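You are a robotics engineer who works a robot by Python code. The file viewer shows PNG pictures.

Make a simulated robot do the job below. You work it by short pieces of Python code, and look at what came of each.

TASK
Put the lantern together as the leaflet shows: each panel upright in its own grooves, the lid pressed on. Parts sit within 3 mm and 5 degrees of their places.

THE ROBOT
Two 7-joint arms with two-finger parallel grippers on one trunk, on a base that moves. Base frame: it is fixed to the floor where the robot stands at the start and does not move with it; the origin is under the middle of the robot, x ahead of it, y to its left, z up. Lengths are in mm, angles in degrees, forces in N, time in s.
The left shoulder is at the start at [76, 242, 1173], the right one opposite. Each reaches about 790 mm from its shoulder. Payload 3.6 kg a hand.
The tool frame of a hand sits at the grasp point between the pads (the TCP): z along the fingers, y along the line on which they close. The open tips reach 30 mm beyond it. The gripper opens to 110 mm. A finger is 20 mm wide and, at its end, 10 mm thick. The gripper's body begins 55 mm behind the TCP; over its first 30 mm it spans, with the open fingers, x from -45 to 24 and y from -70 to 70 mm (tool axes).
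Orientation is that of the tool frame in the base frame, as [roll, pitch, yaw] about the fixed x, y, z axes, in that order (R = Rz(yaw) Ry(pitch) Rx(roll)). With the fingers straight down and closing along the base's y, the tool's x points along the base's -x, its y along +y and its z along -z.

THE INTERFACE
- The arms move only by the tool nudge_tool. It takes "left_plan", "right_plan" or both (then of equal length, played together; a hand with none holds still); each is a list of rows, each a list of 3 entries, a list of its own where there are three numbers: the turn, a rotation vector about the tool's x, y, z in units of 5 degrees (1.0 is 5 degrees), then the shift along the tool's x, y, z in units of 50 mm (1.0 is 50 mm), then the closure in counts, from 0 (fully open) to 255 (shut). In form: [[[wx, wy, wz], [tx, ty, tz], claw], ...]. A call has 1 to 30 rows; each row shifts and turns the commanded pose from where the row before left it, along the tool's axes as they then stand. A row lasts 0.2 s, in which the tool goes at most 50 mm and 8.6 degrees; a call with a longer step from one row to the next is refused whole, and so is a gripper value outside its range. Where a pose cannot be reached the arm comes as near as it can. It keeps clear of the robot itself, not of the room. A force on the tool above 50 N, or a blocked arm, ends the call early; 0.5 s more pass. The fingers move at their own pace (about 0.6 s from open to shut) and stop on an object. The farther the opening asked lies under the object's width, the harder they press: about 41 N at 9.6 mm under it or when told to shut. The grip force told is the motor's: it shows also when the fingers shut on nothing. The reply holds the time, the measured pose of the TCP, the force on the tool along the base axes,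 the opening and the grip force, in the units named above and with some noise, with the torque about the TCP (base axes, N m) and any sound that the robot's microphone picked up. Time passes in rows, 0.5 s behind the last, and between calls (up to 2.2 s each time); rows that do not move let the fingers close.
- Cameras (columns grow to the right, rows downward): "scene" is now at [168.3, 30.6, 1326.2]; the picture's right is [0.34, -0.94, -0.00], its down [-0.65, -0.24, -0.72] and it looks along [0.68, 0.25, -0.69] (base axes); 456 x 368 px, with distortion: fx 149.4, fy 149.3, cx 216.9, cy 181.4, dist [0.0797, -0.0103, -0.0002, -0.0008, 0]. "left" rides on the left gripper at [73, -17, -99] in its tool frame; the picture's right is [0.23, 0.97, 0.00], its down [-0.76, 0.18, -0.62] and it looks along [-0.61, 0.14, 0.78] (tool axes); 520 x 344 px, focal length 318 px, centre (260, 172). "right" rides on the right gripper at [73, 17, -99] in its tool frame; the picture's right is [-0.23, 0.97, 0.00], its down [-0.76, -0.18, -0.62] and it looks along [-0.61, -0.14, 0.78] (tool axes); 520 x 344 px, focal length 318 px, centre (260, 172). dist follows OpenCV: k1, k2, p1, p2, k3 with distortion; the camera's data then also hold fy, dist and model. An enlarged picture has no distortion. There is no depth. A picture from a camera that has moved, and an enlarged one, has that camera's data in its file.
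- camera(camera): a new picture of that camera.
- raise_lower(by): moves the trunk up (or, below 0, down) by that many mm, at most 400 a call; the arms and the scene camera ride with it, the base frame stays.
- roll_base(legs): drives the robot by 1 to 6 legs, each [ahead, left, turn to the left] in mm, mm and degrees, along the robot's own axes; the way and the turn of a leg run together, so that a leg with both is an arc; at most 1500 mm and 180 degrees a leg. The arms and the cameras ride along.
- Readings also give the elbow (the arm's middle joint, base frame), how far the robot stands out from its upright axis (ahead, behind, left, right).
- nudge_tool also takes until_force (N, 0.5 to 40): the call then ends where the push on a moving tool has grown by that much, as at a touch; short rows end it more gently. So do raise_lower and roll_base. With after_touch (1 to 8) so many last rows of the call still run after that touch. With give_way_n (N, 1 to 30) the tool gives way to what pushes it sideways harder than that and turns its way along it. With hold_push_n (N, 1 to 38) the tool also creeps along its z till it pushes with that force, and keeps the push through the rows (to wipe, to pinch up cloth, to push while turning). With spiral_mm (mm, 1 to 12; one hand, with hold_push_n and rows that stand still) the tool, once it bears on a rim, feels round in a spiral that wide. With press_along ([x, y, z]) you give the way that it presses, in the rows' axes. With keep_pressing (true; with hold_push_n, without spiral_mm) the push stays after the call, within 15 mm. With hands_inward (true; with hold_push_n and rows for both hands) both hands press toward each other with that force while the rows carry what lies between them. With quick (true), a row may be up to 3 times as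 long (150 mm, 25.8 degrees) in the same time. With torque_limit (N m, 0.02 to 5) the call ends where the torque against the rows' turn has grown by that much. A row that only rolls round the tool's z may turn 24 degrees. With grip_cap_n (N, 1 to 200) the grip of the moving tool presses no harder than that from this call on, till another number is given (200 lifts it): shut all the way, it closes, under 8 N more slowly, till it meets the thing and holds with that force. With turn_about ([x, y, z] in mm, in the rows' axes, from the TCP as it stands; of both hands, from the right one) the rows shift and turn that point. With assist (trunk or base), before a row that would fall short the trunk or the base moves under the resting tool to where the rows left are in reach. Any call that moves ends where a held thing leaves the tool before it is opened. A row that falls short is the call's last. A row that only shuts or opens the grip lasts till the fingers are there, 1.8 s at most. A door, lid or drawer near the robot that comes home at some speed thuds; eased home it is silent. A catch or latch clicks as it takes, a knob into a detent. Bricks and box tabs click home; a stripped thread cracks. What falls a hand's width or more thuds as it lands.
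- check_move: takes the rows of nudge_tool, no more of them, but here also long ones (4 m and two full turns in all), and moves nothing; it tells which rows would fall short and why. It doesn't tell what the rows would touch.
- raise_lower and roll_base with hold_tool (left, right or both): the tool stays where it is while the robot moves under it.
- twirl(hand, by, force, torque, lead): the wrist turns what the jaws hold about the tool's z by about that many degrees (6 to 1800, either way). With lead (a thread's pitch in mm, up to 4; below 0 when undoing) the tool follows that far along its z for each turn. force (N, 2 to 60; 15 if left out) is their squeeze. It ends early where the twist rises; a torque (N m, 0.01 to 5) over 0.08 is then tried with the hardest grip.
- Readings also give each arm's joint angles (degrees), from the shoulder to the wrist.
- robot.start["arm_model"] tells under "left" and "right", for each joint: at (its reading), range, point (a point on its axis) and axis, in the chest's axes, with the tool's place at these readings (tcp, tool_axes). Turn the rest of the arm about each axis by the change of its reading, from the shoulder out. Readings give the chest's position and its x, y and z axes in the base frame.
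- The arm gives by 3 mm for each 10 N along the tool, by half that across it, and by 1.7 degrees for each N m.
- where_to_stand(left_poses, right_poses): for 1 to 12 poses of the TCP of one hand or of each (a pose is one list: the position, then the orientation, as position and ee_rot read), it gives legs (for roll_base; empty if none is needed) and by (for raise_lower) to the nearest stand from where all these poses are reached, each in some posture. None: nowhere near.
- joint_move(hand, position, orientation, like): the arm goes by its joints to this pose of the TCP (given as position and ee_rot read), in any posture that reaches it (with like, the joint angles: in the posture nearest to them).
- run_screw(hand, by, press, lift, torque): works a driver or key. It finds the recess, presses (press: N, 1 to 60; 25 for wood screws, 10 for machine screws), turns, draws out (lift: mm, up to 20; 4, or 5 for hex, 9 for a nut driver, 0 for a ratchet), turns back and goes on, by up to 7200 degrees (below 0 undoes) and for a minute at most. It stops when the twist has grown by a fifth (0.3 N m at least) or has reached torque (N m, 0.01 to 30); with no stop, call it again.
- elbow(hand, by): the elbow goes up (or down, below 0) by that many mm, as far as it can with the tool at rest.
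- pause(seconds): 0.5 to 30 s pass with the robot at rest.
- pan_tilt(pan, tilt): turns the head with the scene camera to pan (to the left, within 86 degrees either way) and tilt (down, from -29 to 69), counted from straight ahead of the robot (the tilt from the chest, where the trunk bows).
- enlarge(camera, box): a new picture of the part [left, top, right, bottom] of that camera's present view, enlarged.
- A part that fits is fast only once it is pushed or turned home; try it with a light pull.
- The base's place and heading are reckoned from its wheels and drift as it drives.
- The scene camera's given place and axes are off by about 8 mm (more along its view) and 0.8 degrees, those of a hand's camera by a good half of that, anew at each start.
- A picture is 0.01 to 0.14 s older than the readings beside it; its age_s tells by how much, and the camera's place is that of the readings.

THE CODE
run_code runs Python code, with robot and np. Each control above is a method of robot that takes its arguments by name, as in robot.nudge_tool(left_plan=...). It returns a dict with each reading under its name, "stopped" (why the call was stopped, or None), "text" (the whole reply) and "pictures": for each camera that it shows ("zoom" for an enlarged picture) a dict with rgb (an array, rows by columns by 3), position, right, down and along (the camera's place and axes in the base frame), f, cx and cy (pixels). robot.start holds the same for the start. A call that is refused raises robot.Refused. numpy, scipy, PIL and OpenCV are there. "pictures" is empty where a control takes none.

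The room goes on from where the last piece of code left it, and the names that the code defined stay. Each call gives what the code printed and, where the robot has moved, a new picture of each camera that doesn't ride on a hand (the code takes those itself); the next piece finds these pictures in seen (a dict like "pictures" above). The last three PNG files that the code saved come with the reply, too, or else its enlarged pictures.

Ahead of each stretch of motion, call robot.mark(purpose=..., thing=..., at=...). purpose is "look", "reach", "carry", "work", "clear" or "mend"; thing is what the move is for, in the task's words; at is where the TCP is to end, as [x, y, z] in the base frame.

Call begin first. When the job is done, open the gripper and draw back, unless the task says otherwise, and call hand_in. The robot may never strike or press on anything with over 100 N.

Request:
begin()

```text
The code runs in /workdir/runs/start0.
time: 0.0
left_position: [430.7, 267.1, 1186.4]
left_ee_rot: [-179.9, 0.0, -179.9]
left_wrist_force: [1.1, 0.0, 0.6]
left_ft_torque: [0.0, -0.05, 0.0]
left_gripper_width: 109.9
left_finger_force: 0.1
left_joint angles: [138.2, 53.3, -101.9, 106.0, 163.8, -128.5, 99.5]
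left_elbow: [242.3, 475.1, 1301.1]
right_position: [463.5, -489.9, 1087.9]
right_ee_rot: [179.9, 0.1, 179.9]
right_wrist_force: [0.5, -0.1, 0.0]
right_ft_torque: [-0.03, -0.03, 0.0]
right_gripper_width: 110.1
right_finger_force: 0.0
right_joint angles: [112.1, 73.9, -87.0, 88.4, -136.1, 133.7, 145.7]
right_elbow: [186.8, -532.0, 1199.7]
trunk travel left (down, up): [-289.0, 474.0]
robot x, y, heading: [0.5, -2.0, 0.0]
stands out: [521.0, 277.0, 545.0, 595.0]
chest position: [57.0, -0.7, 1176.3]
chest axes: [[0.9874, 0.0, -0.1581], [0.0, 1.0, 0.0001], [0.1581, -0.0001, 0.9874]]
head pan, tilt: [20.0, 43.8]
at 0 s; pictures: scene
```

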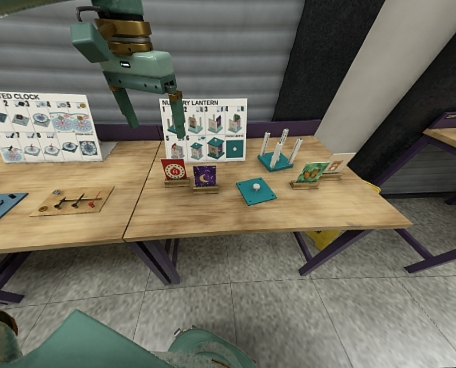

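```python
from PIL import Image
import json
print({k:(v if k not in('pictures','arm_model') else '...') for k,v in robot.start.items()})
print(robot.start['arm_model'])
def save(p,name):
    Image.fromarray(p['rgb']).save(name)
def pinfo(p):
    return {k:(v if k!='rgb' else v.shape) for k,v in p.items()}
print(pinfo(robot.start['pictures']['scene']))
Z={}
for n,b in dict(leaf=[155,92,255,170],a=[155,145,230,205],b=[230,120,360,215]).items():
    r=robot.enlarge(camera='scene',box=b)
    Z[n]=r['pictures']['zoom']; print(pinfo(Z[n])); save(Z[n],n+'.png')
```

```text
{'stopped': None, 'text': 'time: 0.0\nleft_position: [430.7, 267.1, 1186.4]\nleft_ee_rot: [-179.9, 0.0, -179.9]\nleft_wrist_force: [1.1, 0.0, 0.6]\nleft_ft_torque: [0.0, -0.05, 0.0]\nleft_gripper_width: 109.9\nleft_finger_force: 0.1\nleft_joint angles: [138.2, 53.3, -101.9, 106.0, 163.8, -128.5, 99.5]\nleft_elbow: [242.3, 475.1, 1301.1]\nright_position: [463.5, -489.9, 1087.9]\nright_ee_rot: [179.9, 0.1, 179.9]\nright_wrist_force: [0.5, -0.1, 0.0]\nright_ft_torque: [-0.03, -0.03, 0.0]\nright_gripper_width: 110.1\nright_finger_force: 0.0\nright_joint angles: [112.1, 73.9, -87.0, 88.4, -136.1, 133.7, 145.7]\nright_elbow: [186.8, -532.0, 1199.7]\ntrunk travel left (down, up): [-289.0, 474.0]\nrobot x, y, heading: [0.5, -2.0, 0.0]\nstands out: [521.0, 277.0, 545.0, 595.0]\nchest position: [57.0, -0.7, 1176.3]\nchest axes: [[0.9874, 0.0, -0.1581], [0.0, 1.0, 0.0001], [0.1581, -0.0001, 0.9874]]\nhead pan, tilt: [20.0, 43.8]', 'time': 0.0, 'left_position': [430.7, 267.1, 1186.4], 'left_ee_rot': [-179.9, 0.0, -179.9], 'left_wrist_force': [1.1, 0.0, 0.6], 'left_ft_torque': [0.0, -0.05, 0.0], 'left_gripper_width': 109.9, 'left_finger_force': 0.1, 'left_joint angles': [138.2, 53.3, -101.9, 106.0, 163.8, -128.5, 99.5],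 'left_elbow': [242.3, 475.1, 1301.1], 'right_position': [463.5, -489.9, 1087.9], 'right_ee_rot': [179.9, 0.1, 179.9], 'right_wrist_force': [0.5, -0.1, 0.0], 'right_ft_torque': [-0.03, -0.03, 0.0], 'right_gripper_width': 110.1, 'right_finger_force': 0.0, 'right_joint angles': [112.1, 73.9, -87.0, 88.4, -136.1, 133.7, 145.7], 'right_elbow': [186.8, -532.0, 1199.7], 'trunk travel left (down, up)': [-289.0, 474.0], 'robot x, y, heading': [0.5, -2.0, 0.0], 'stands out': [521.0, 277.0, 545.0, 595.0], 'chest position': [57.0, -0.7, 1176.3], 'chest axes': [[0.9874, 0.0, -0.1581], [0.0, 1.0, 0.0001], [0.1581, -0.0001, 0.9874]], 'head pan, tilt': [20.0, 43.8], 'pictures': '...', 'arm_model': '...'}
{'left': {'at': [138.21, 53.26, -101.91, 105.99, 163.85, -128.55, 99.51], 'range': [[-66.0, 170.0], [-23.0, 147.0], [-147.0, 147.0], [2.0, 144.0], [-164.0, 164.0], [-164.0, 164.0], [-172.0, 172.0]], 'point': [[19.4, 173.8, 0.2], [19.4, 241.8, 0.2], [56.7, 316.8, 41.9], [163.4, 474.8, 152.4], [229.8, 420.3, 196.8], [335.6, 266.9, 257.0], [344.4, 266.9, 202.7]], 'axis': [[0.0, -1.0, 0.0001], [-0.7459, 0.0001, 0.6661], [-0.3984, -0.8014, -0.4461], [0.6196, 0.1234, -0.7751], [-0.5404, 0.7833, -0.3072], [-0.9228, 0.1424, 0.3581], [-0.1588, 0.0005, 0.9873]], 'slides': [False, False, False, False, False, False, False], 'tcp': [365.8, 266.8, 69.4], 'tool_axes': [[-0.9873, -0.001, -0.1588], [-0.001, 1.0, -0.0006], [0.1588, -0.0005, -0.9873]]}, 'right': {'at': [112.08, 73.91, -86.98, 88.44, -136.11, 133.73, 145.66], 'range': [[-66.0, 170.0], [-23.0, 147.0], [-147.0, 147.0], [2.0, 144.0], [-164.0, 164.0], [-164.0, 164.0], [-172.0, 172.0]], 'point': [[19.4, -173.6, 0.2], [19.4, -241.6, 0.2], [43.4, -331.6, 10.0], [124.8, -533.3, 44.7], [212.3, -538.5, 85.5], [383.9, -489.4, 166.2], [392.6, -489.3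, 111.9]], 'axis': [[0.0, -1.0, 0.0001], [0.3763, -0.0001, -0.9265], [0.2567, -0.9608, 0.1044], [-0.4226, -0.0145, 0.9062], [0.8759, 0.2504, 0.4125], [0.5621, 0.7154, -0.4151], [0.1583, 0.0018, -0.9874]], 'slides': [False, False, False, False, False, False, False], 'tcp': [413.9, -489.1, -21.4], 'tool_axes': [[-0.9874, 0.0011, -0.1583], [0.0008, 1.0, 0.002], [0.1583, 0.0018, -0.9874]]}}
{'position': array([ 168.3,   30.6, 1326.2]), 'right': array([ 3.417e-01, -9.398e-01, -2.000e-04]), 'down': array([-0.6504, -0.2363, -0.7219]), 'along': array([ 0.6784,  0.2469, -0.692 ]), 'f': 149.4, 'cx': 216.9, 'cy': 181.4, 'fy': 149.3, 'dist': array([ 0.0797, -0.0103, -0.0002, -0.0008,  0.    ]), 'model': 'radial', 'age_s': 0.031, 'rgb': (368, 456, 3)}
{'position': array([ 168.3,   30.6, 1326.2]), 'right': array([ 3.417e-01, -9.398e-01, -2.000e-04]), 'down': array([-0.6504, -0.2363, -0.7219]), 'along': array([ 0.6784,  0.2469, -0.692 ]), 'f': 689.1, 'cx': 281.2, 'cy': 413.0, 'age_s': 0.031, 'rgb': (373, 456, 3)}
{'position': array([ 168.3,   30.6, 1326.2]), 'right': array([ 3.417e-01, -9.398e-01, -2.000e-04]), 'down': array([-0.6504, -0.2363, -0.7219]), 'along': array([ 0.6784,  0.2469, -0.692 ]), 'f': 918.5, 'cx': 375.3, 'cy': 225.0, 'age_s': 0.031, 'rgb': (373, 456, 3)}
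{'position': array([ 168.3,   30.6, 1326.2]), 'right': array([ 3.417e-01, -9.398e-01, -2.000e-04]), 'down': array([-0.6504, -0.2363, -0.7219]), 'along': array([ 0.6784,  0.2469, -0.692 ]), 'f': 556.4, 'cx': -48.3, 'cy': 236.7, 'age_s': 0.031, 'rgb': (373, 456, 3)}
at 0 s; pictures: leaf.png, a.png, b.png
```

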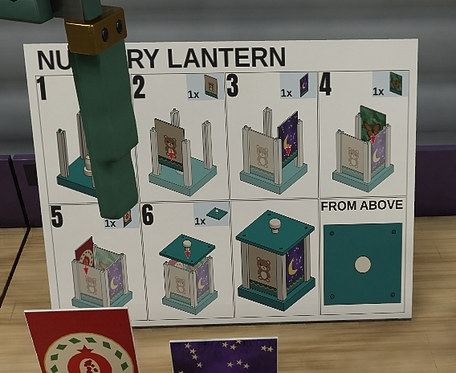

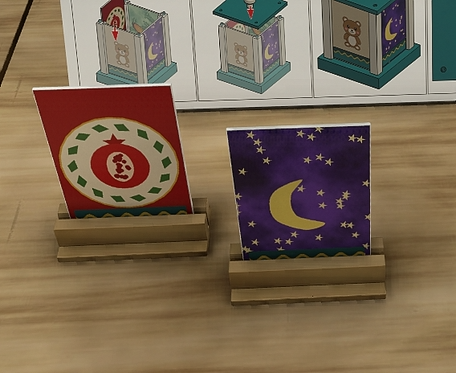

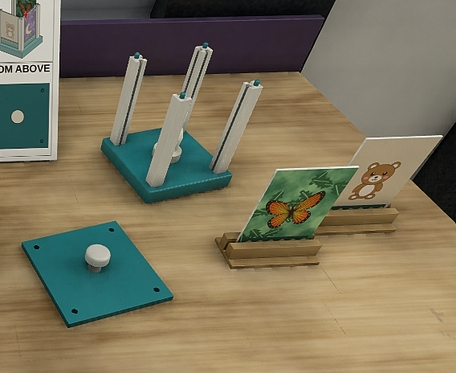

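```python
def zoom(cam,b,name=None,scale=2):
    r=robot.enlarge(camera=cam,box=b)
    p=r['pictures']['zoom']
    if name:
        im=Image.fromarray(p['rgb'])
        im=im.resize((int(im.width*scale),int(im.height*scale)),Image.LANCZOS)
        im.save(name)
    return p
zoom('scene',[158,104,208,140],'l1.png')
zoom('scene',[200,104,250,140],'l2.png')
zoom('scene',[158,130,228,165],'l3.png',2.4)
```

```text
at 0 s; pictures: l1.png, l2.png, l3.png
```

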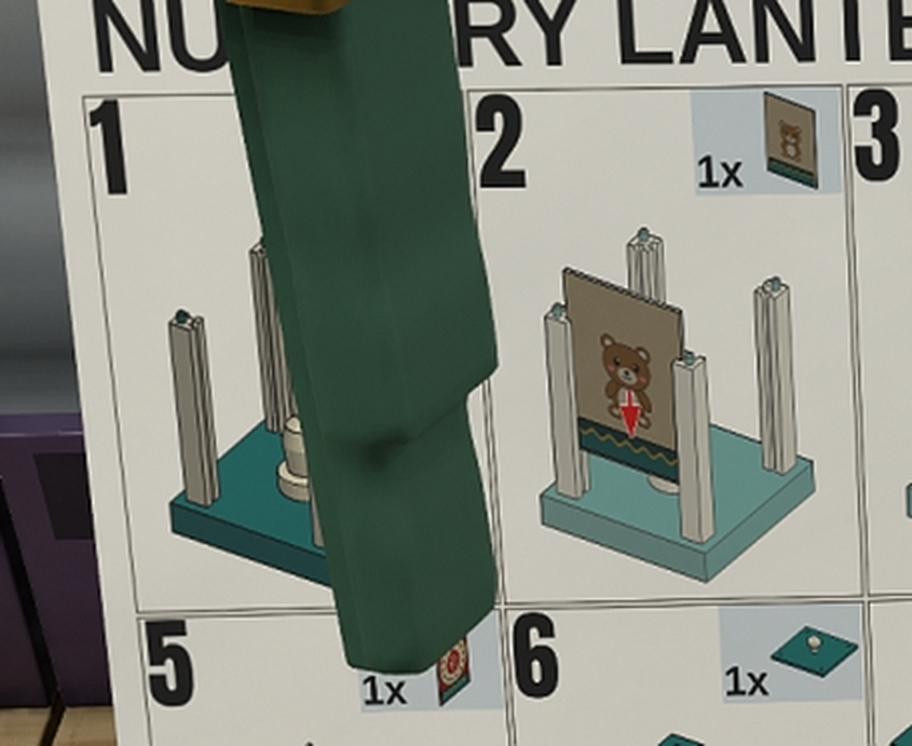

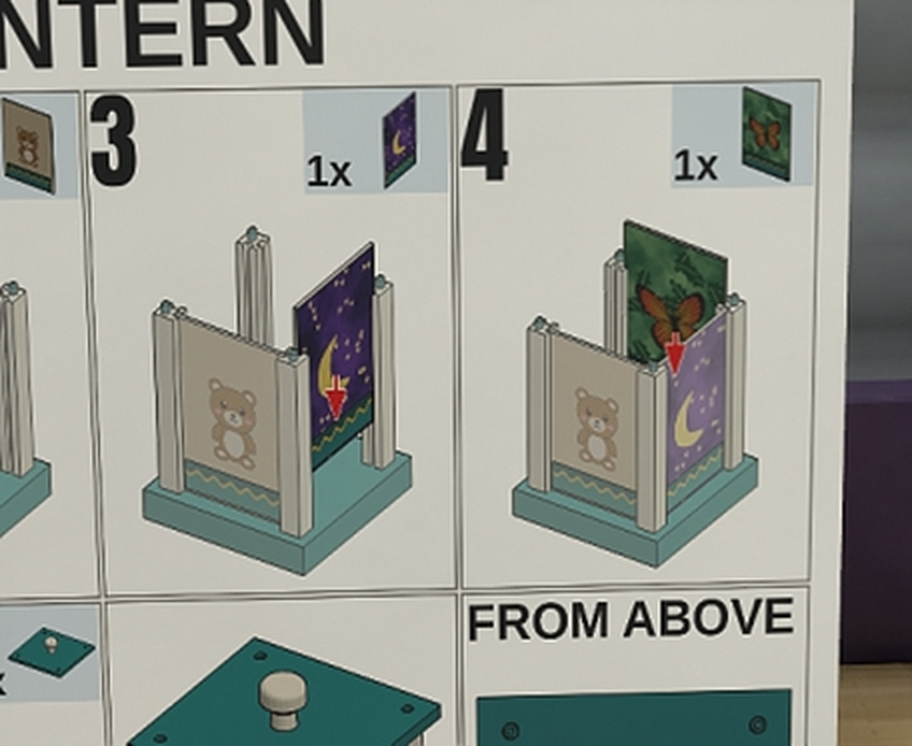

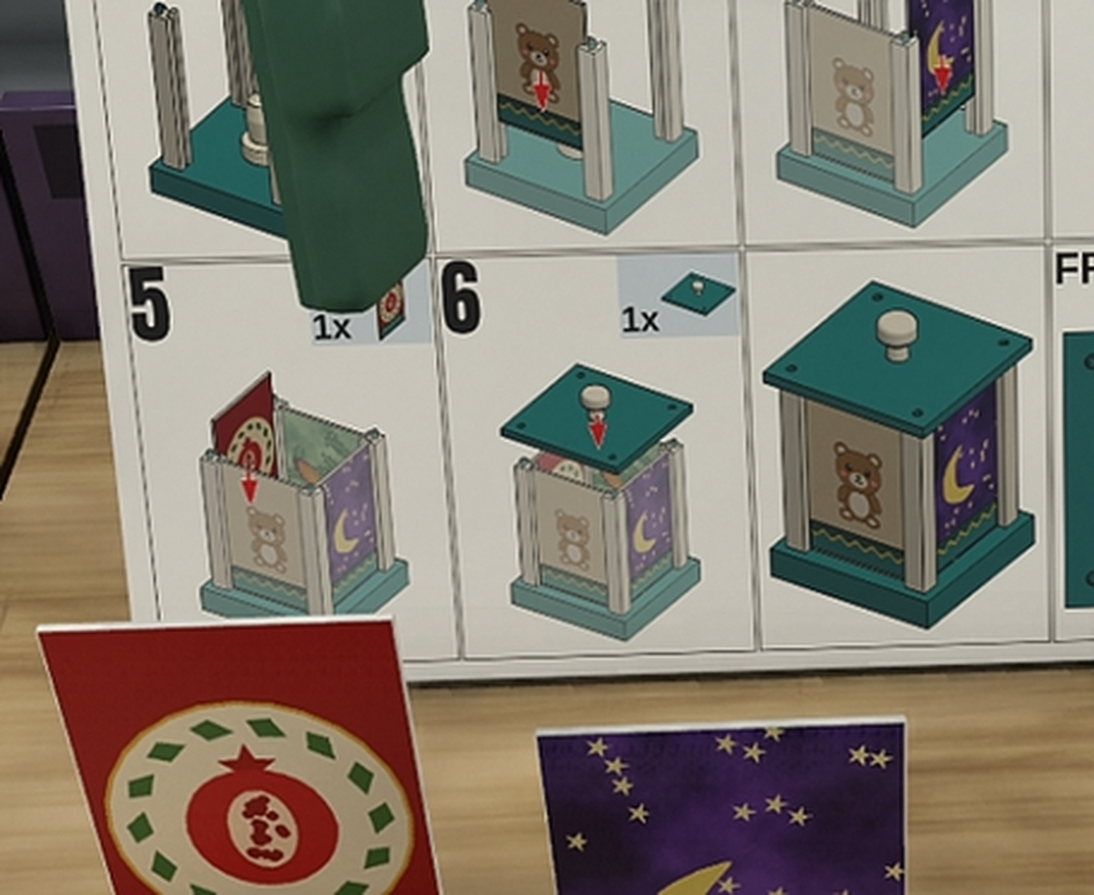

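```python
pb=zoom('scene',[250,122,304,178],'base.png',2.2)
pl=zoom('scene',[230,170,284,212],'lid.png',2)
pr=zoom('scene',[286,146,354,196],'pr.png',2.2)
for p in (pb,pl,pr): print(pinfo(p))
```

```text
{'position': array([ 168.3,   30.6, 1326.2]), 'right': array([ 3.417e-01, -9.398e-01, -2.000e-04]), 'down': array([-0.6504, -0.2363, -0.7219]), 'along': array([ 0.6784,  0.2469, -0.692 ]), 'f': 1007.7, 'cx': -169.2, 'cy': 394.9, 'age_s': 0.031, 'rgb': (373, 456, 3)}
{'position': array([ 168.3,   30.6, 1326.2]), 'right': array([ 3.417e-01, -9.398e-01, -2.000e-04]), 'down': array([-0.6504, -0.2363, -0.7219]), 'along': array([ 0.6784,  0.2469, -0.692 ]), 'f': 1282.8, 'cx': -112.0, 'cy': 103.9, 'age_s': 0.031, 'rgb': (373, 456, 3)}
{'position': array([ 168.3,   30.6, 1326.2]), 'right': array([ 3.417e-01, -9.398e-01, -2.000e-04]), 'down': array([-0.6504, -0.2363, -0.7219]), 'along': array([ 0.6784,  0.2469, -0.692 ]), 'f': 1091.3, 'cx': -495.4, 'cy': 260.6, 'age_s': 0.031, 'rgb': (373, 456, 3)}
at 0 s; pictures: base.png, lid.png, pr.png
```

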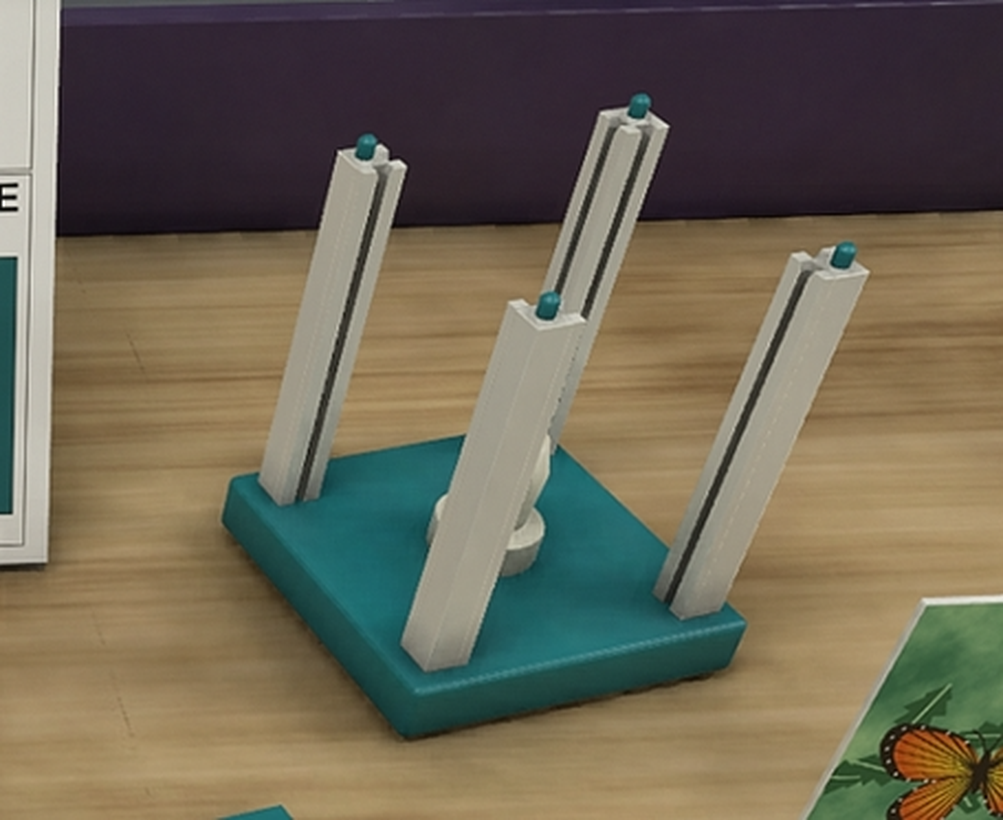

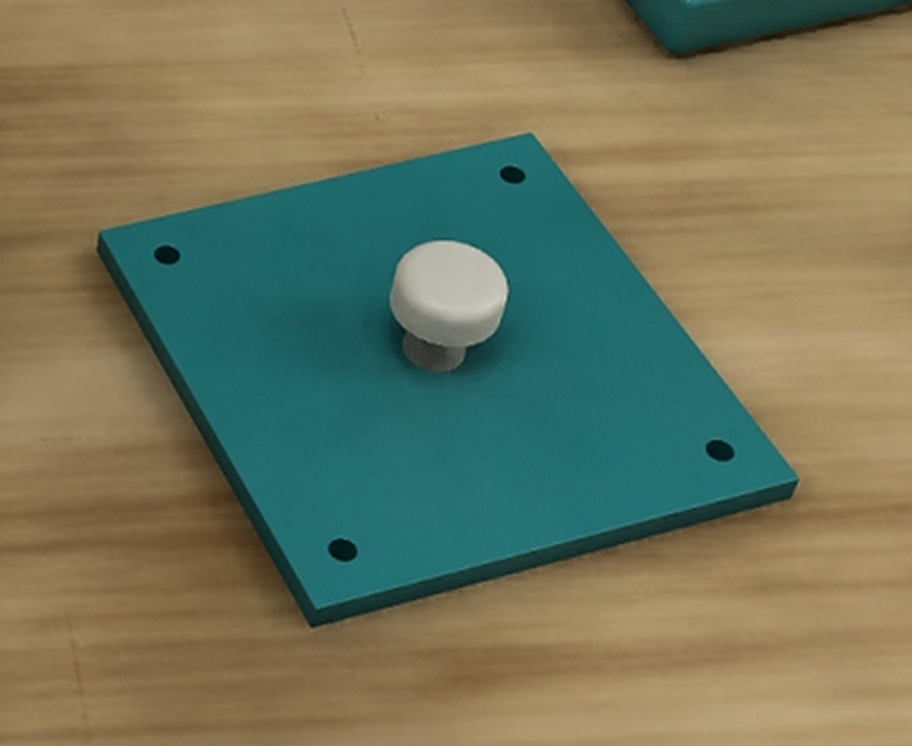

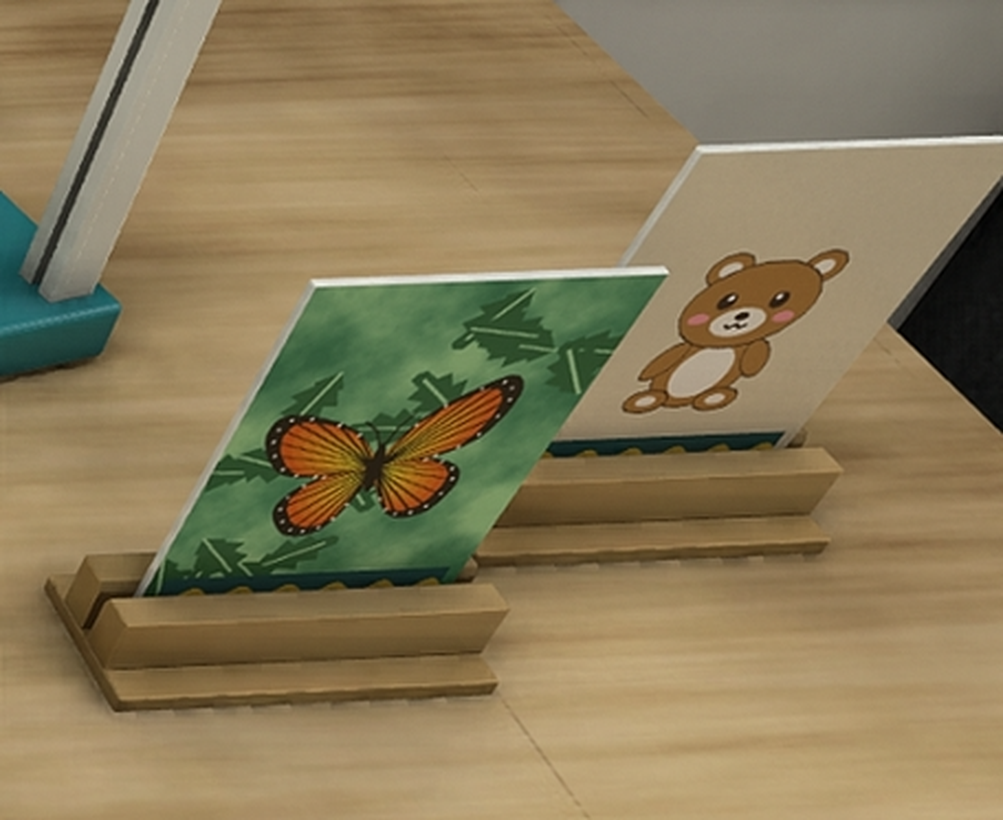

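```python
L0=robot.camera(camera='left')['pictures']['left']; R0=robot.camera(camera='right')['pictures']['right']
print(pinfo(L0)); print(pinfo(R0))
def sv(p,name,scale=2):
    im=Image.fromarray(p['rgb']); im=im.resize((int(im.width*scale),int(im.height*scale)),Image.LANCZOS); im.save(name)
sv(L0,'L0.png'); sv(R0,'R0.png')
```

```text
{'position': array([ 356.9,  250.4, 1284.4]), 'right': array([-0.2281,  0.9736,  0.001 ]), 'down': array([0.7617, 0.1778, 0.6231]), 'along': array([ 0.6064,  0.1429, -0.7822]), 'f': 318.1, 'cx': 260.0, 'cy': 172.0, 'age_s': 0.044, 'rgb': (344, 520, 3)}
{'position': array([ 390.1, -472.5, 1188.5]), 'right': array([0.2295, 0.9733, 0.0019]), 'down': array([ 0.7614, -0.1808,  0.6225]), 'along': array([ 0.6063, -0.1414, -0.7826]), 'f': 318.1, 'cx': 260.0, 'cy': 172.0, 'age_s': 0.032, 'rgb': (344, 520, 3)}
at 0 s; pictures: L0.png, R0.png
```

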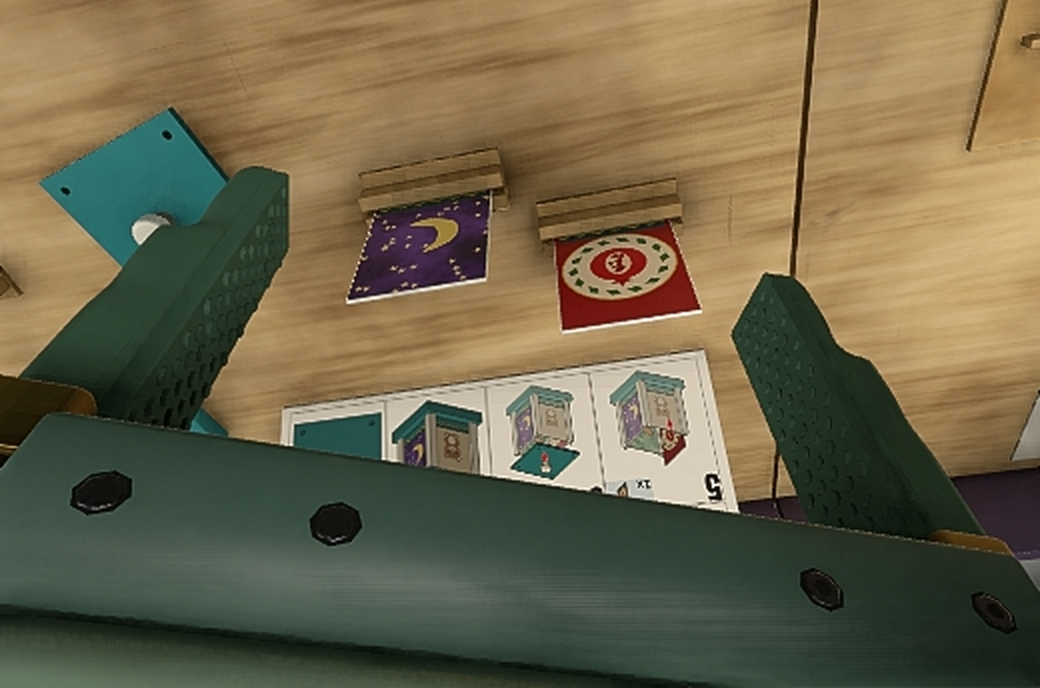

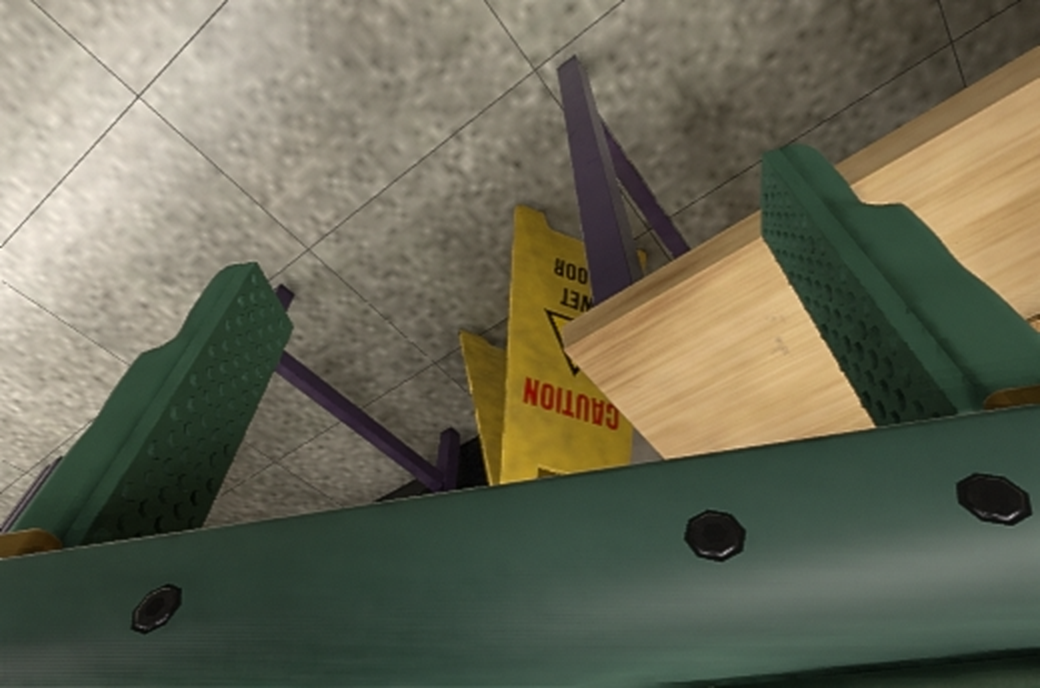

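```python
pLa=zoom('left',[165,65,365,180],'La.png',2)
pLb=zoom('left',[10,45,130,140],'Lb.png',2)
pa=zoom('scene',[155,150,227,200],'a.png',2)
for p in (pLa,pLb,pa): print(pinfo(p))
```

```text
{'position': array([ 356.9,  250.4, 1284.4]), 'right': array([-0.2281,  0.9736,  0.001 ]), 'down': array([0.7617, 0.1778, 0.6231]), 'along': array([ 0.6064,  0.1429, -0.7822]), 'f': 827.0, 'cx': 247.0, 'cy': 300.7, 'age_s': 0.044, 'rgb': (344, 520, 3)}
{'position': array([ 356.9,  250.4, 1284.4]), 'right': array([-0.2281,  0.9736,  0.001 ]), 'down': array([0.7617, 0.1778, 0.6231]), 'along': array([ 0.6064,  0.1429, -0.7822]), 'f': 1151.7, 'cx': 941.5, 'cy': 459.9, 'age_s': 0.044, 'rgb': (344, 520, 3)}
{'position': array([ 168.3,   30.6, 1326.2]), 'right': array([ 3.417e-01, -9.398e-01, -2.000e-04]), 'down': array([-0.6504, -0.2363, -0.7219]), 'along': array([ 0.6784,  0.2469, -0.692 ]), 'f': 957.7, 'cx': 391.3, 'cy': 226.9, 'age_s': 0.031, 'rgb': (373, 456, 3)}
at 0 s; pictures: La.png, Lb.png, a.png
```

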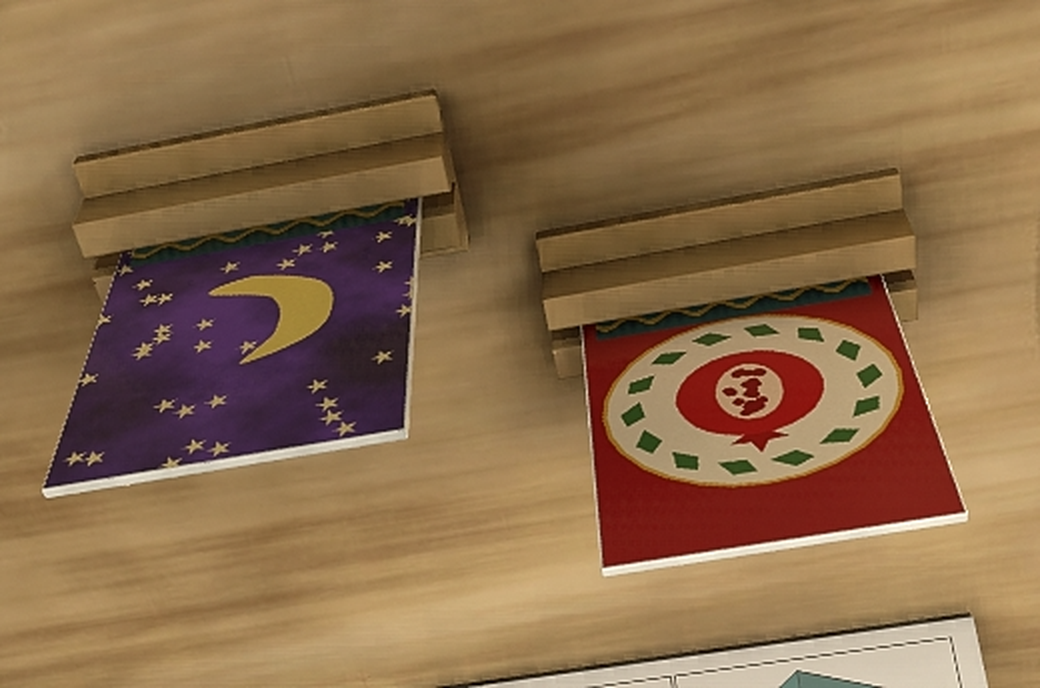

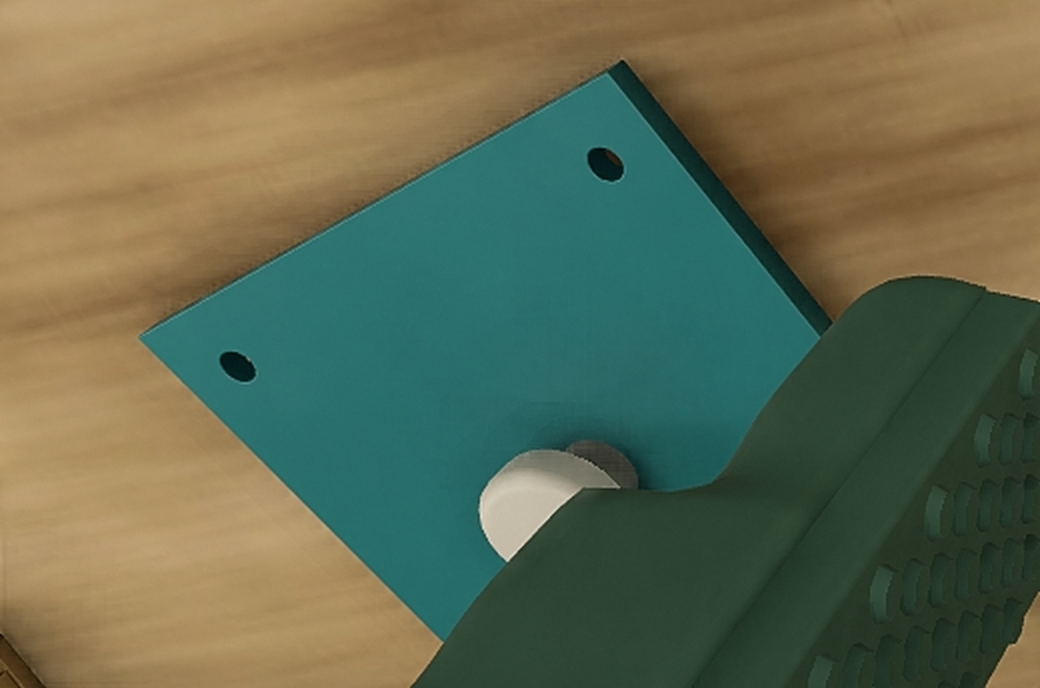

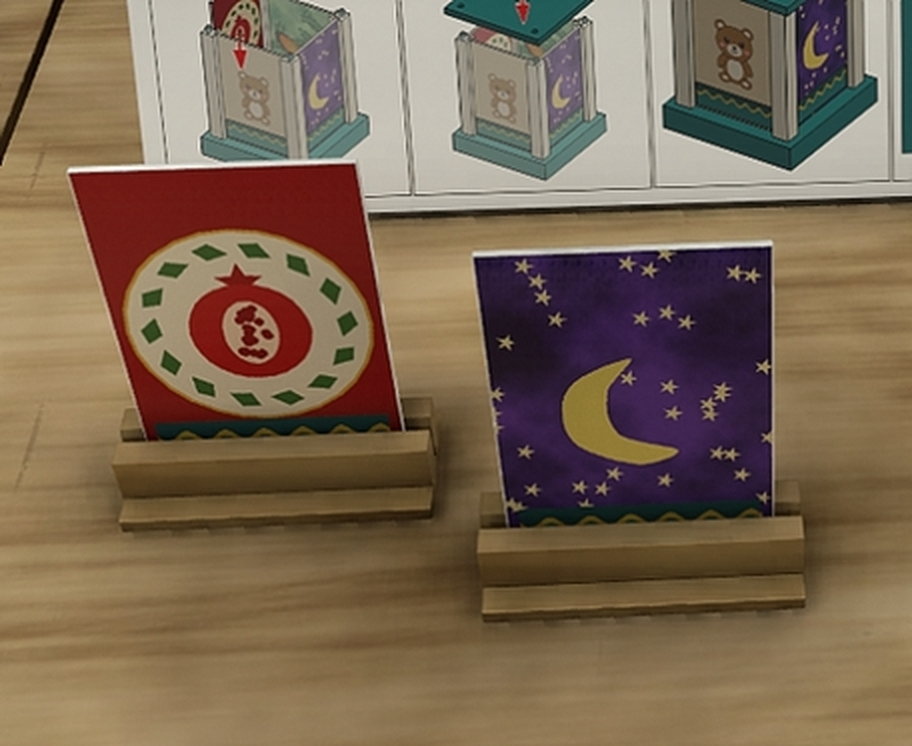

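```python
np.set_printoptions(precision=1,suppress=True,linewidth=160)
def ray(p,u,v,s=1):
    u=(u+0.5)/s-0.5; v=(v+0.5)/s-0.5
    d=p['along']+p['right']*(u-p['cx'])/p['f']+p['down']*(v-p['cy'])/p['f']
    return np.array(p['position'],float), d/np.linalg.norm(d)
def tri(*rays):
    A=np.zeros((3,3));b=np.zeros(3)
    for o,d in rays:
        M=np.eye(3)-np.outer(d,d);A+=M;b+=M@o
    X=np.linalg.solve(A,b)
    return X,[round(float(np.linalg.norm(np.cross(X-o,d))),1) for o,d in rays]
def onz(r,z):
    o,d=r; return o+d*(z-o[2])/d[2]
def proj(p,X,s=1):
    d=np.array(X,float)-p['position']
    z=d@p['along']
    u=p['cx']+p['f']*(d@p['right'])/z; v=p['cy']+p['f']*(d@p['down'])/z
    return np.stack([(u+0.5)*s-0.5,(v+0.5)*s-0.5],-1)
pairs={'moonTL':((473,254),(407,434)),'moonTR':((773,243),(44,493)),'pomTL':((68,169),(967,515)),'pomTR':((356,161),(603,571)),
'moonstandFL':((483,619),(435,90)),'moonstandFR':((805,605),(75,157)),'pomstFL':((121,529),(896,168)),'pomstFR':((433,516),(537,233))}
P={}
for k,(a,b) in pairs.items():
    X,e=tri(ray(pa,*a,2),ray(pLa,*b,2)); P[k]=X; print(k,X,e)
for k,(a,b) in {'h1':((342,549),(605,164)),'h2':((720,450),(237,366)),'c1':((315,609),(607,72)),'c2':((797,480),(139,337)),'c1b':((312,627),(624,60))}.items():
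    X,e=tri(ray(pl,*a,2),ray(pLb,*b,2)); P[k]=X; print(k,X,e)
print(np.linalg.norm(P['moonTL']-P['moonTR']),np.linalg.norm(P['pomTL']-P['pomTR']),np.linalg.norm(P['h1']-P['h2']),np.linalg.norm(P['c1']-P['c2']))
```

```text
moonTL [560.9 275.4 971.8] [4.0, 4.0]
moonTR [601.9 195.5 965.7] [5.2, 5.2]
pomTL [542.  399.3 987. ] [2.5, 2.5]
pomTR [584.  327.  977.8] [4.2, 4.2]
moonstandFL [531.7 272.7 840.9] [3.0, 3.0]
moonstandFR [578.8 175.6 833.7] [4.3, 4.3]
pomstFL [518.3 401.  853.3] [1.6, 1.6]
pomstFR [566.1 309.6 843.8] [3.7, 3.7]
h1 [582.5  38.  831.4] [4.3, 4.3]
h2 [649.4 -46.  827.3] [5.2, 5.2]
c1 [563.1  40.4 830.9] [3.9, 3.9]
c2 [647.6 -65.6 825.8] [4.8, 4.8]
c1b [563.5  40.3 823.2] [4.1, 4.1]
90.00598227612407 84.13212309246323 107.44246266708443 135.65105698215652
at 0 s; pictures: none, as the robot has not moved
```

```python
T=825
def ang(a,b): d=b-a; return round(float(np.degrees(np.arctan2(d[1],d[0]))),1), round(float(np.linalg.norm(d[:2])),1)
print('lid')
hs=[onz(ray(pl,*a,2),T+6) for a in [(342,549),(720,450),(512,174),(167,254)]]
cs=[onz(ray(pl,*a,2),T+6) for a in [(315,609),(797,480),(531,132),(101,232)]]
for i in range(4): print(hs[i],ang(hs[i],hs[(i+1)%4]),cs[i],ang(cs[i],cs[(i+1)%4]))
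print('base bottom')
bb=[onz(ray(pb,*a,2.2),T) for a in [(222,523),(405,741),(731,666)]]
print(bb,ang(bb[0],bb[1]),ang(bb[1],bb[2]))
for H in (140,150,160,170):
    pg=[onz(ray(pb,*a,2.2),T+H) for a in [(548,300),(845,249),(640,101),(367,141)]]
    print(H,np.mean(pg,0),[ (pg[i],ang(pg[i],pg[(i+1)%4])) for i in range(4)])
print('stand')
for nm,p,s,pts in [('pom',pa,2,[(121,529),(433,516)]),('moon',pa,2,[(483,619),(805,605)]),('butt',pr,2.2,[(116,711),(495,692)]),('bear',pr,2.2,[(478,568),(828,551)])]:
    a,b=[onz(ray(p,*q,s),T) for q in pts]; print(nm,a,b,ang(a,b))
for H in (130,140):
  for nm,p,s,pts in [('pom',pa,2,[(68,169),(356,161)]),('moon',pa,2,[(473,254),(773,243)]),('butt',pr,2.2,[(313,283),(667,270)]),('bear',pr,2.2,[(697,149),(1010,139)])]:
    a,b=[onz(ray(p,*q,s),T+H) for q in pts]; print(H,nm,a,b,ang(a,b))
S0=robot.start['pictures']['scene']
pt=zoom('scene',[0,120,456,300],'tab.png',2.4)
print(pinfo(pt))
```

```text
lid
[587.7  35.9 831. ] (-52.5, 106.0) [567.4  38.4 831. ] (-52.5, 133.4)
[652.2 -48.2 831. ] (37.1, 107.5) [648.6 -67.3 831. ] (36.7, 136.1)
[738.   16.6 831. ] (127.6, 106.1) [757.8  14.  831. ] (127.9, 134.0)
[673.3 100.6 831. ] (-142.9, 107.3) [675.5 119.8 831. ] (-143.0, 135.3)
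base bottom
[array([922.4,  58.4, 825. ]), array([812.5, -22.3, 825. ]), array([ 895.4, -128.6,  825. ])] (-143.7, 136.4) (-52.0, 134.9)
140 [953.6 -39.6 965. ] [(array([872., -28., 965.]), (-52.9, 113.8)), (array([ 940.6, -118.8,  965. ]), (35.8, 115.7)), (array([1034.5,  -51.2,  965. ]), (126.6, 113.2)), (array([967.1,  39.7, 965. ]), (-144.5, 116.7))]
150 [931.8 -37.7 975. ] [(array([852.6, -26.4, 975. ]), (-52.9, 110.6)), (array([ 919.2, -114.7,  975. ]), (35.8, 112.5)), (array([1010.6,  -48.9,  975. ]), (126.6, 110.0)), (array([944.9,  39.4, 975. ]), (-144.5, 113.4))]
160 [910.1 -35.7 985. ] [(array([833.1, -24.8, 985. ]), (-52.9, 107.5)), (array([ 897.9, -110.5,  985. ]), (35.8, 109.3)), (array([986.6, -46.7, 985. ]), (126.6, 106.9)), (array([922.8,  39.2, 985. ]), (-144.5, 110.2))]
170 [888.3 -33.8 995. ] [(array([813.6, -23.2, 995. ]), (-52.9, 104.3)), (array([ 876.5, -106.4,  995. ]), (35.8, 106.1)), (array([962.6, -44.4, 995. ]), (126.6, 103.8)), (array([900.7,  38.9, 995. ]), (-144.5, 107.0))]
stand
pom [540.6 422.1 825. ] [585.3 318.7 825. ] (-66.7, 112.7)
moon [546.5 279.1 825. ] [590.7 176.2 825. ] (-66.7, 112.0)
butt [ 723.8 -132.3  825. ] [ 768.9 -234.5  825. ] (-66.2, 111.7)
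bear [ 823.9 -235.1  825. ] [ 868.6 -336.1  825. ] (-66.1, 110.4)
130 pom [579.7 432.6 955. ] [616.4 345.1 955. ] (-67.3, 94.9)
130 moon [584.4 285.8 955. ] [621.9 199.1 955. ] (-66.6, 94.5)
130 butt [ 755.7 -137.2  955. ] [ 792.8 -223.1  955. ] (-66.6, 93.6)
130 bear [ 857.4 -239.4  955. ] [ 892.3 -321.2  955. ] (-66.9, 88.9)
140 pom [568.6 421.8 965. ] [604.3 336.7 965. ] (-67.3, 92.3)
140 moon [573.2 278.9 965. ] [609.7 194.5 965. ] (-66.6, 91.9)
140 butt [ 739.9 -132.7  965. ] [ 776.  -216.3  965. ] (-66.6, 91.1)
140 bear [ 838.8 -232.1  965. ] [ 872.8 -311.7  965. ] (-66.9, 86.5)
{'position': array([ 168.3,   30.6, 1326.2]), 'right': array([ 0.3, -0.9, -0. ]), 'down': array([-0.7, -0.2, -0.7]), 'along': array([ 0.7,  0.2, -0.7]), 'f': 166.4, 'cx': 217.5, 'cy': 176.6, 'age_s': 0.031, 'rgb': (373, 456, 3)}
at 0 s; pictures: tab.png
```

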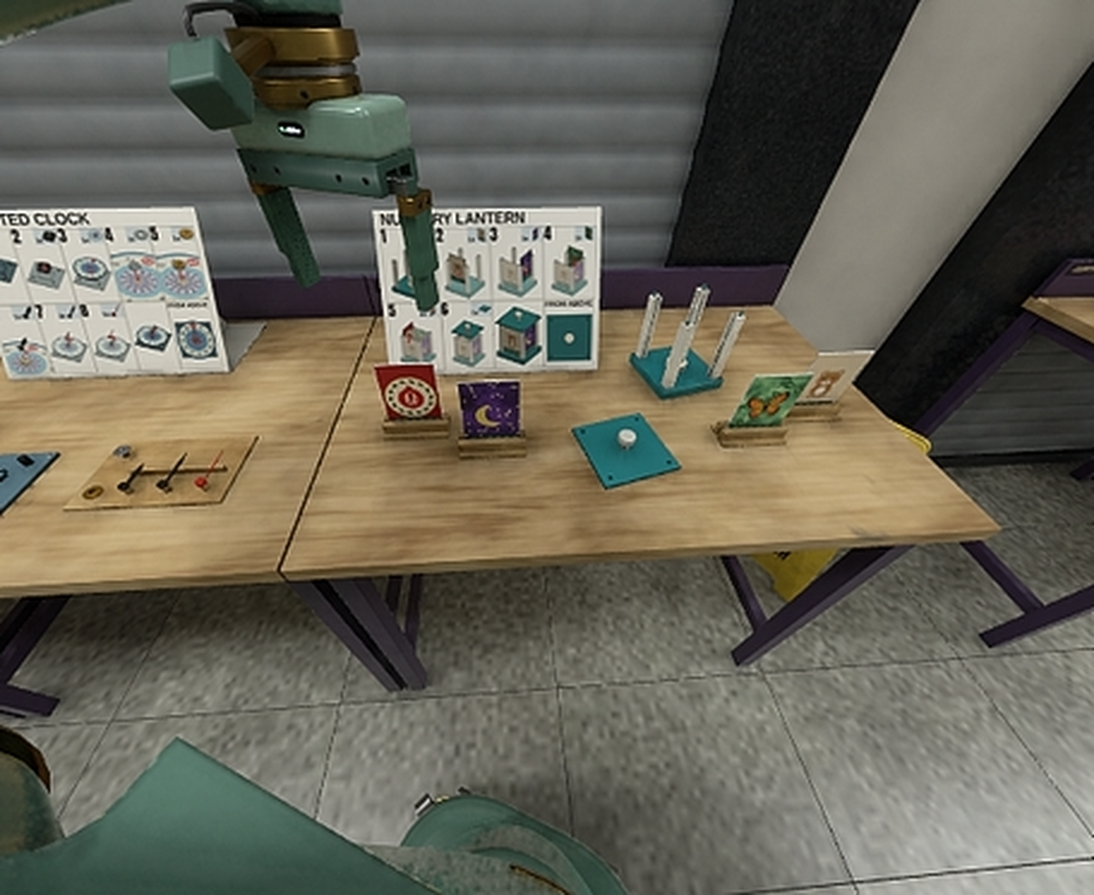

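```python
from scipy.spatial.transform import Rotation as Rot
e=[onz(ray(pt,*q,2.4),T) for q in [(282,571),(1001,529),(775,306),(377,317)]]
print(e,ang(e[0],e[1]),ang(e[0],e[3]))
th=np.radians(23.4); U=np.array([np.cos(th),np.sin(th),0]); V=np.array([-np.sin(th),np.cos(th),0])
uv=lambda X:(round(float(np.dot(X[:2],U[:2]))),round(float(np.dot(X[:2],V[:2]))))
print([uv(x) for x in e])
lf=[onz(ray(pt,*q,2.4),T) for q in [(388,374),(599,370)]]; print('leaflet',[uv(x) for x in lf])
obj=dict(pom=(586,379),moon=(591,237),butt=(758,-174),bear=(857,-274),lid=(663,26),base=(909,-35))
for k,v in obj.items(): print(k,uv(np.array(v)))
def Rpsi(psi):
    a=np.radians(psi); x=np.array([np.cos(a),np.sin(a),0]); z=np.array([0,0,-1.]); return np.stack([x,np.cross(z,x),z],1)
def rpy(R): return Rot.from_matrix(R).as_euler('xyz',degrees=True)
def pose(X,psi): return [float(x) for x in X]+[float(x) for x in rpy(Rpsi(psi))]
def side(k,d=48):
    a=np.radians(36.5+180+90*k); return np.array([909+d*np.cos(a),-35+d*np.sin(a)])
Lp=[pose([*obj['moon'],970],113.4),pose([*side(1),1130],216.5),pose([*side(1),985],216.5),pose([*obj['pom'],970],293.4),pose([*side(3),1130],216.5),pose([*obj['lid'],870],216.5)]
Rp=[pose([*obj['bear'],970],113.4),pose([*side(0),1130],126.5),pose([*obj['butt'],970],293.4),pose([*side(2),1130],126.5),pose([*side(2),985],126.5)]
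print(robot.where_to_stand(left_poses=Lp,right_poses=Rp))
print(robot.where_to_stand(right_poses=Rp))
print(robot.where_to_stand(left_poses=Lp))
```

```text
[array([290.9, 411.3, 825. ]), array([ 690.2, -504.4,  825. ]), array([1308.8, -259.6,  825. ]), array([902.5, 688.8, 825. ])] (-66.4, 999.0) (24.4, 671.7)
[(430, 262), (433, -737), (1098, -758), (1102, 274)]
leaflet [(858, 202), (845, -241)]
pom (688, 115)
moon (637, -17)
butt (627, -461)
bear (678, -592)
lid (619, -239)
base (820, -393)
{'stopped': None, 'text': 'legs: [[450.0, -225.0, 0.0], [0.0, 0.0, 30.0]]\nby: 0.0', 'legs': [[450.0, -225.0, 0.0], [0.0, 0.0, 30.0]], 'by': 0.0, 'pictures': {}}
{'stopped': None, 'text': 'legs: [[300.0, 75.0, 0.0], [0.0, 0.0, 30.0]]\nby: 0.0', 'legs': [[300.0, 75.0, 0.0], [0.0, 0.0, 30.0]], 'by': 0.0, 'pictures': {}}
{'stopped': None, 'text': 'legs: [[450.0, -300.0, 0.0]]\nby: 100.0', 'legs': [[450.0, -300.0, 0.0]], 'by': 100.0, 'pictures': {}}
at 0 s; pictures: scene
```

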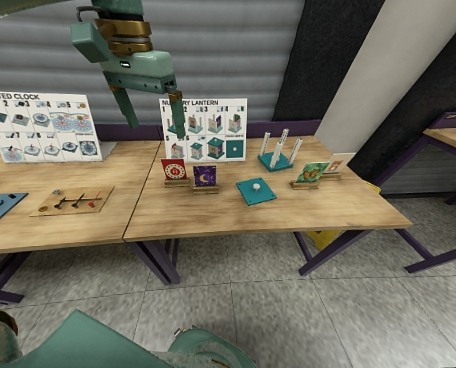

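```python
pz=zoom('scene',[0,250,300,368],'self.png',2.2)
print(pinfo(pz))
for uu in (900,1000,1100,1200):
    X=U*uu+V*(-393); X[2]=1000
    r=robot.where_to_stand(right_poses=[pose(X,203.4)])
    print(uu,r['text'], uv(np.array(r['legs'][0][:2])) if r.get('legs') else None)
```

```text
{'position': array([ 168.3,   30.6, 1326.2]), 'right': array([ 0.3, -0.9, -0. ]), 'down': array([-0.7, -0.2, -0.7]), 'along': array([ 0.7,  0.2, -0.7]), 'f': 248.0, 'cx': 322.6, 'cy': 80.7, 'age_s': 0.031, 'rgb': (373, 456, 3)}
900 legs: [[375.0, 0.0, 0.0], [0.0, 0.0, 30.0]]
by: 0.0 (344, -149)
1000 legs: [[375.0, -75.0, 0.0], [0.0, 0.0, 60.0]]
by: 0.0 (314, -218)
1100 legs: [[450.0, -225.0, 0.0], [0.0, 0.0, 90.0]]
by: 0.0 (324, -385)
1200 legs: None
by: None None
at 0 s; pictures: scene, self.png
```

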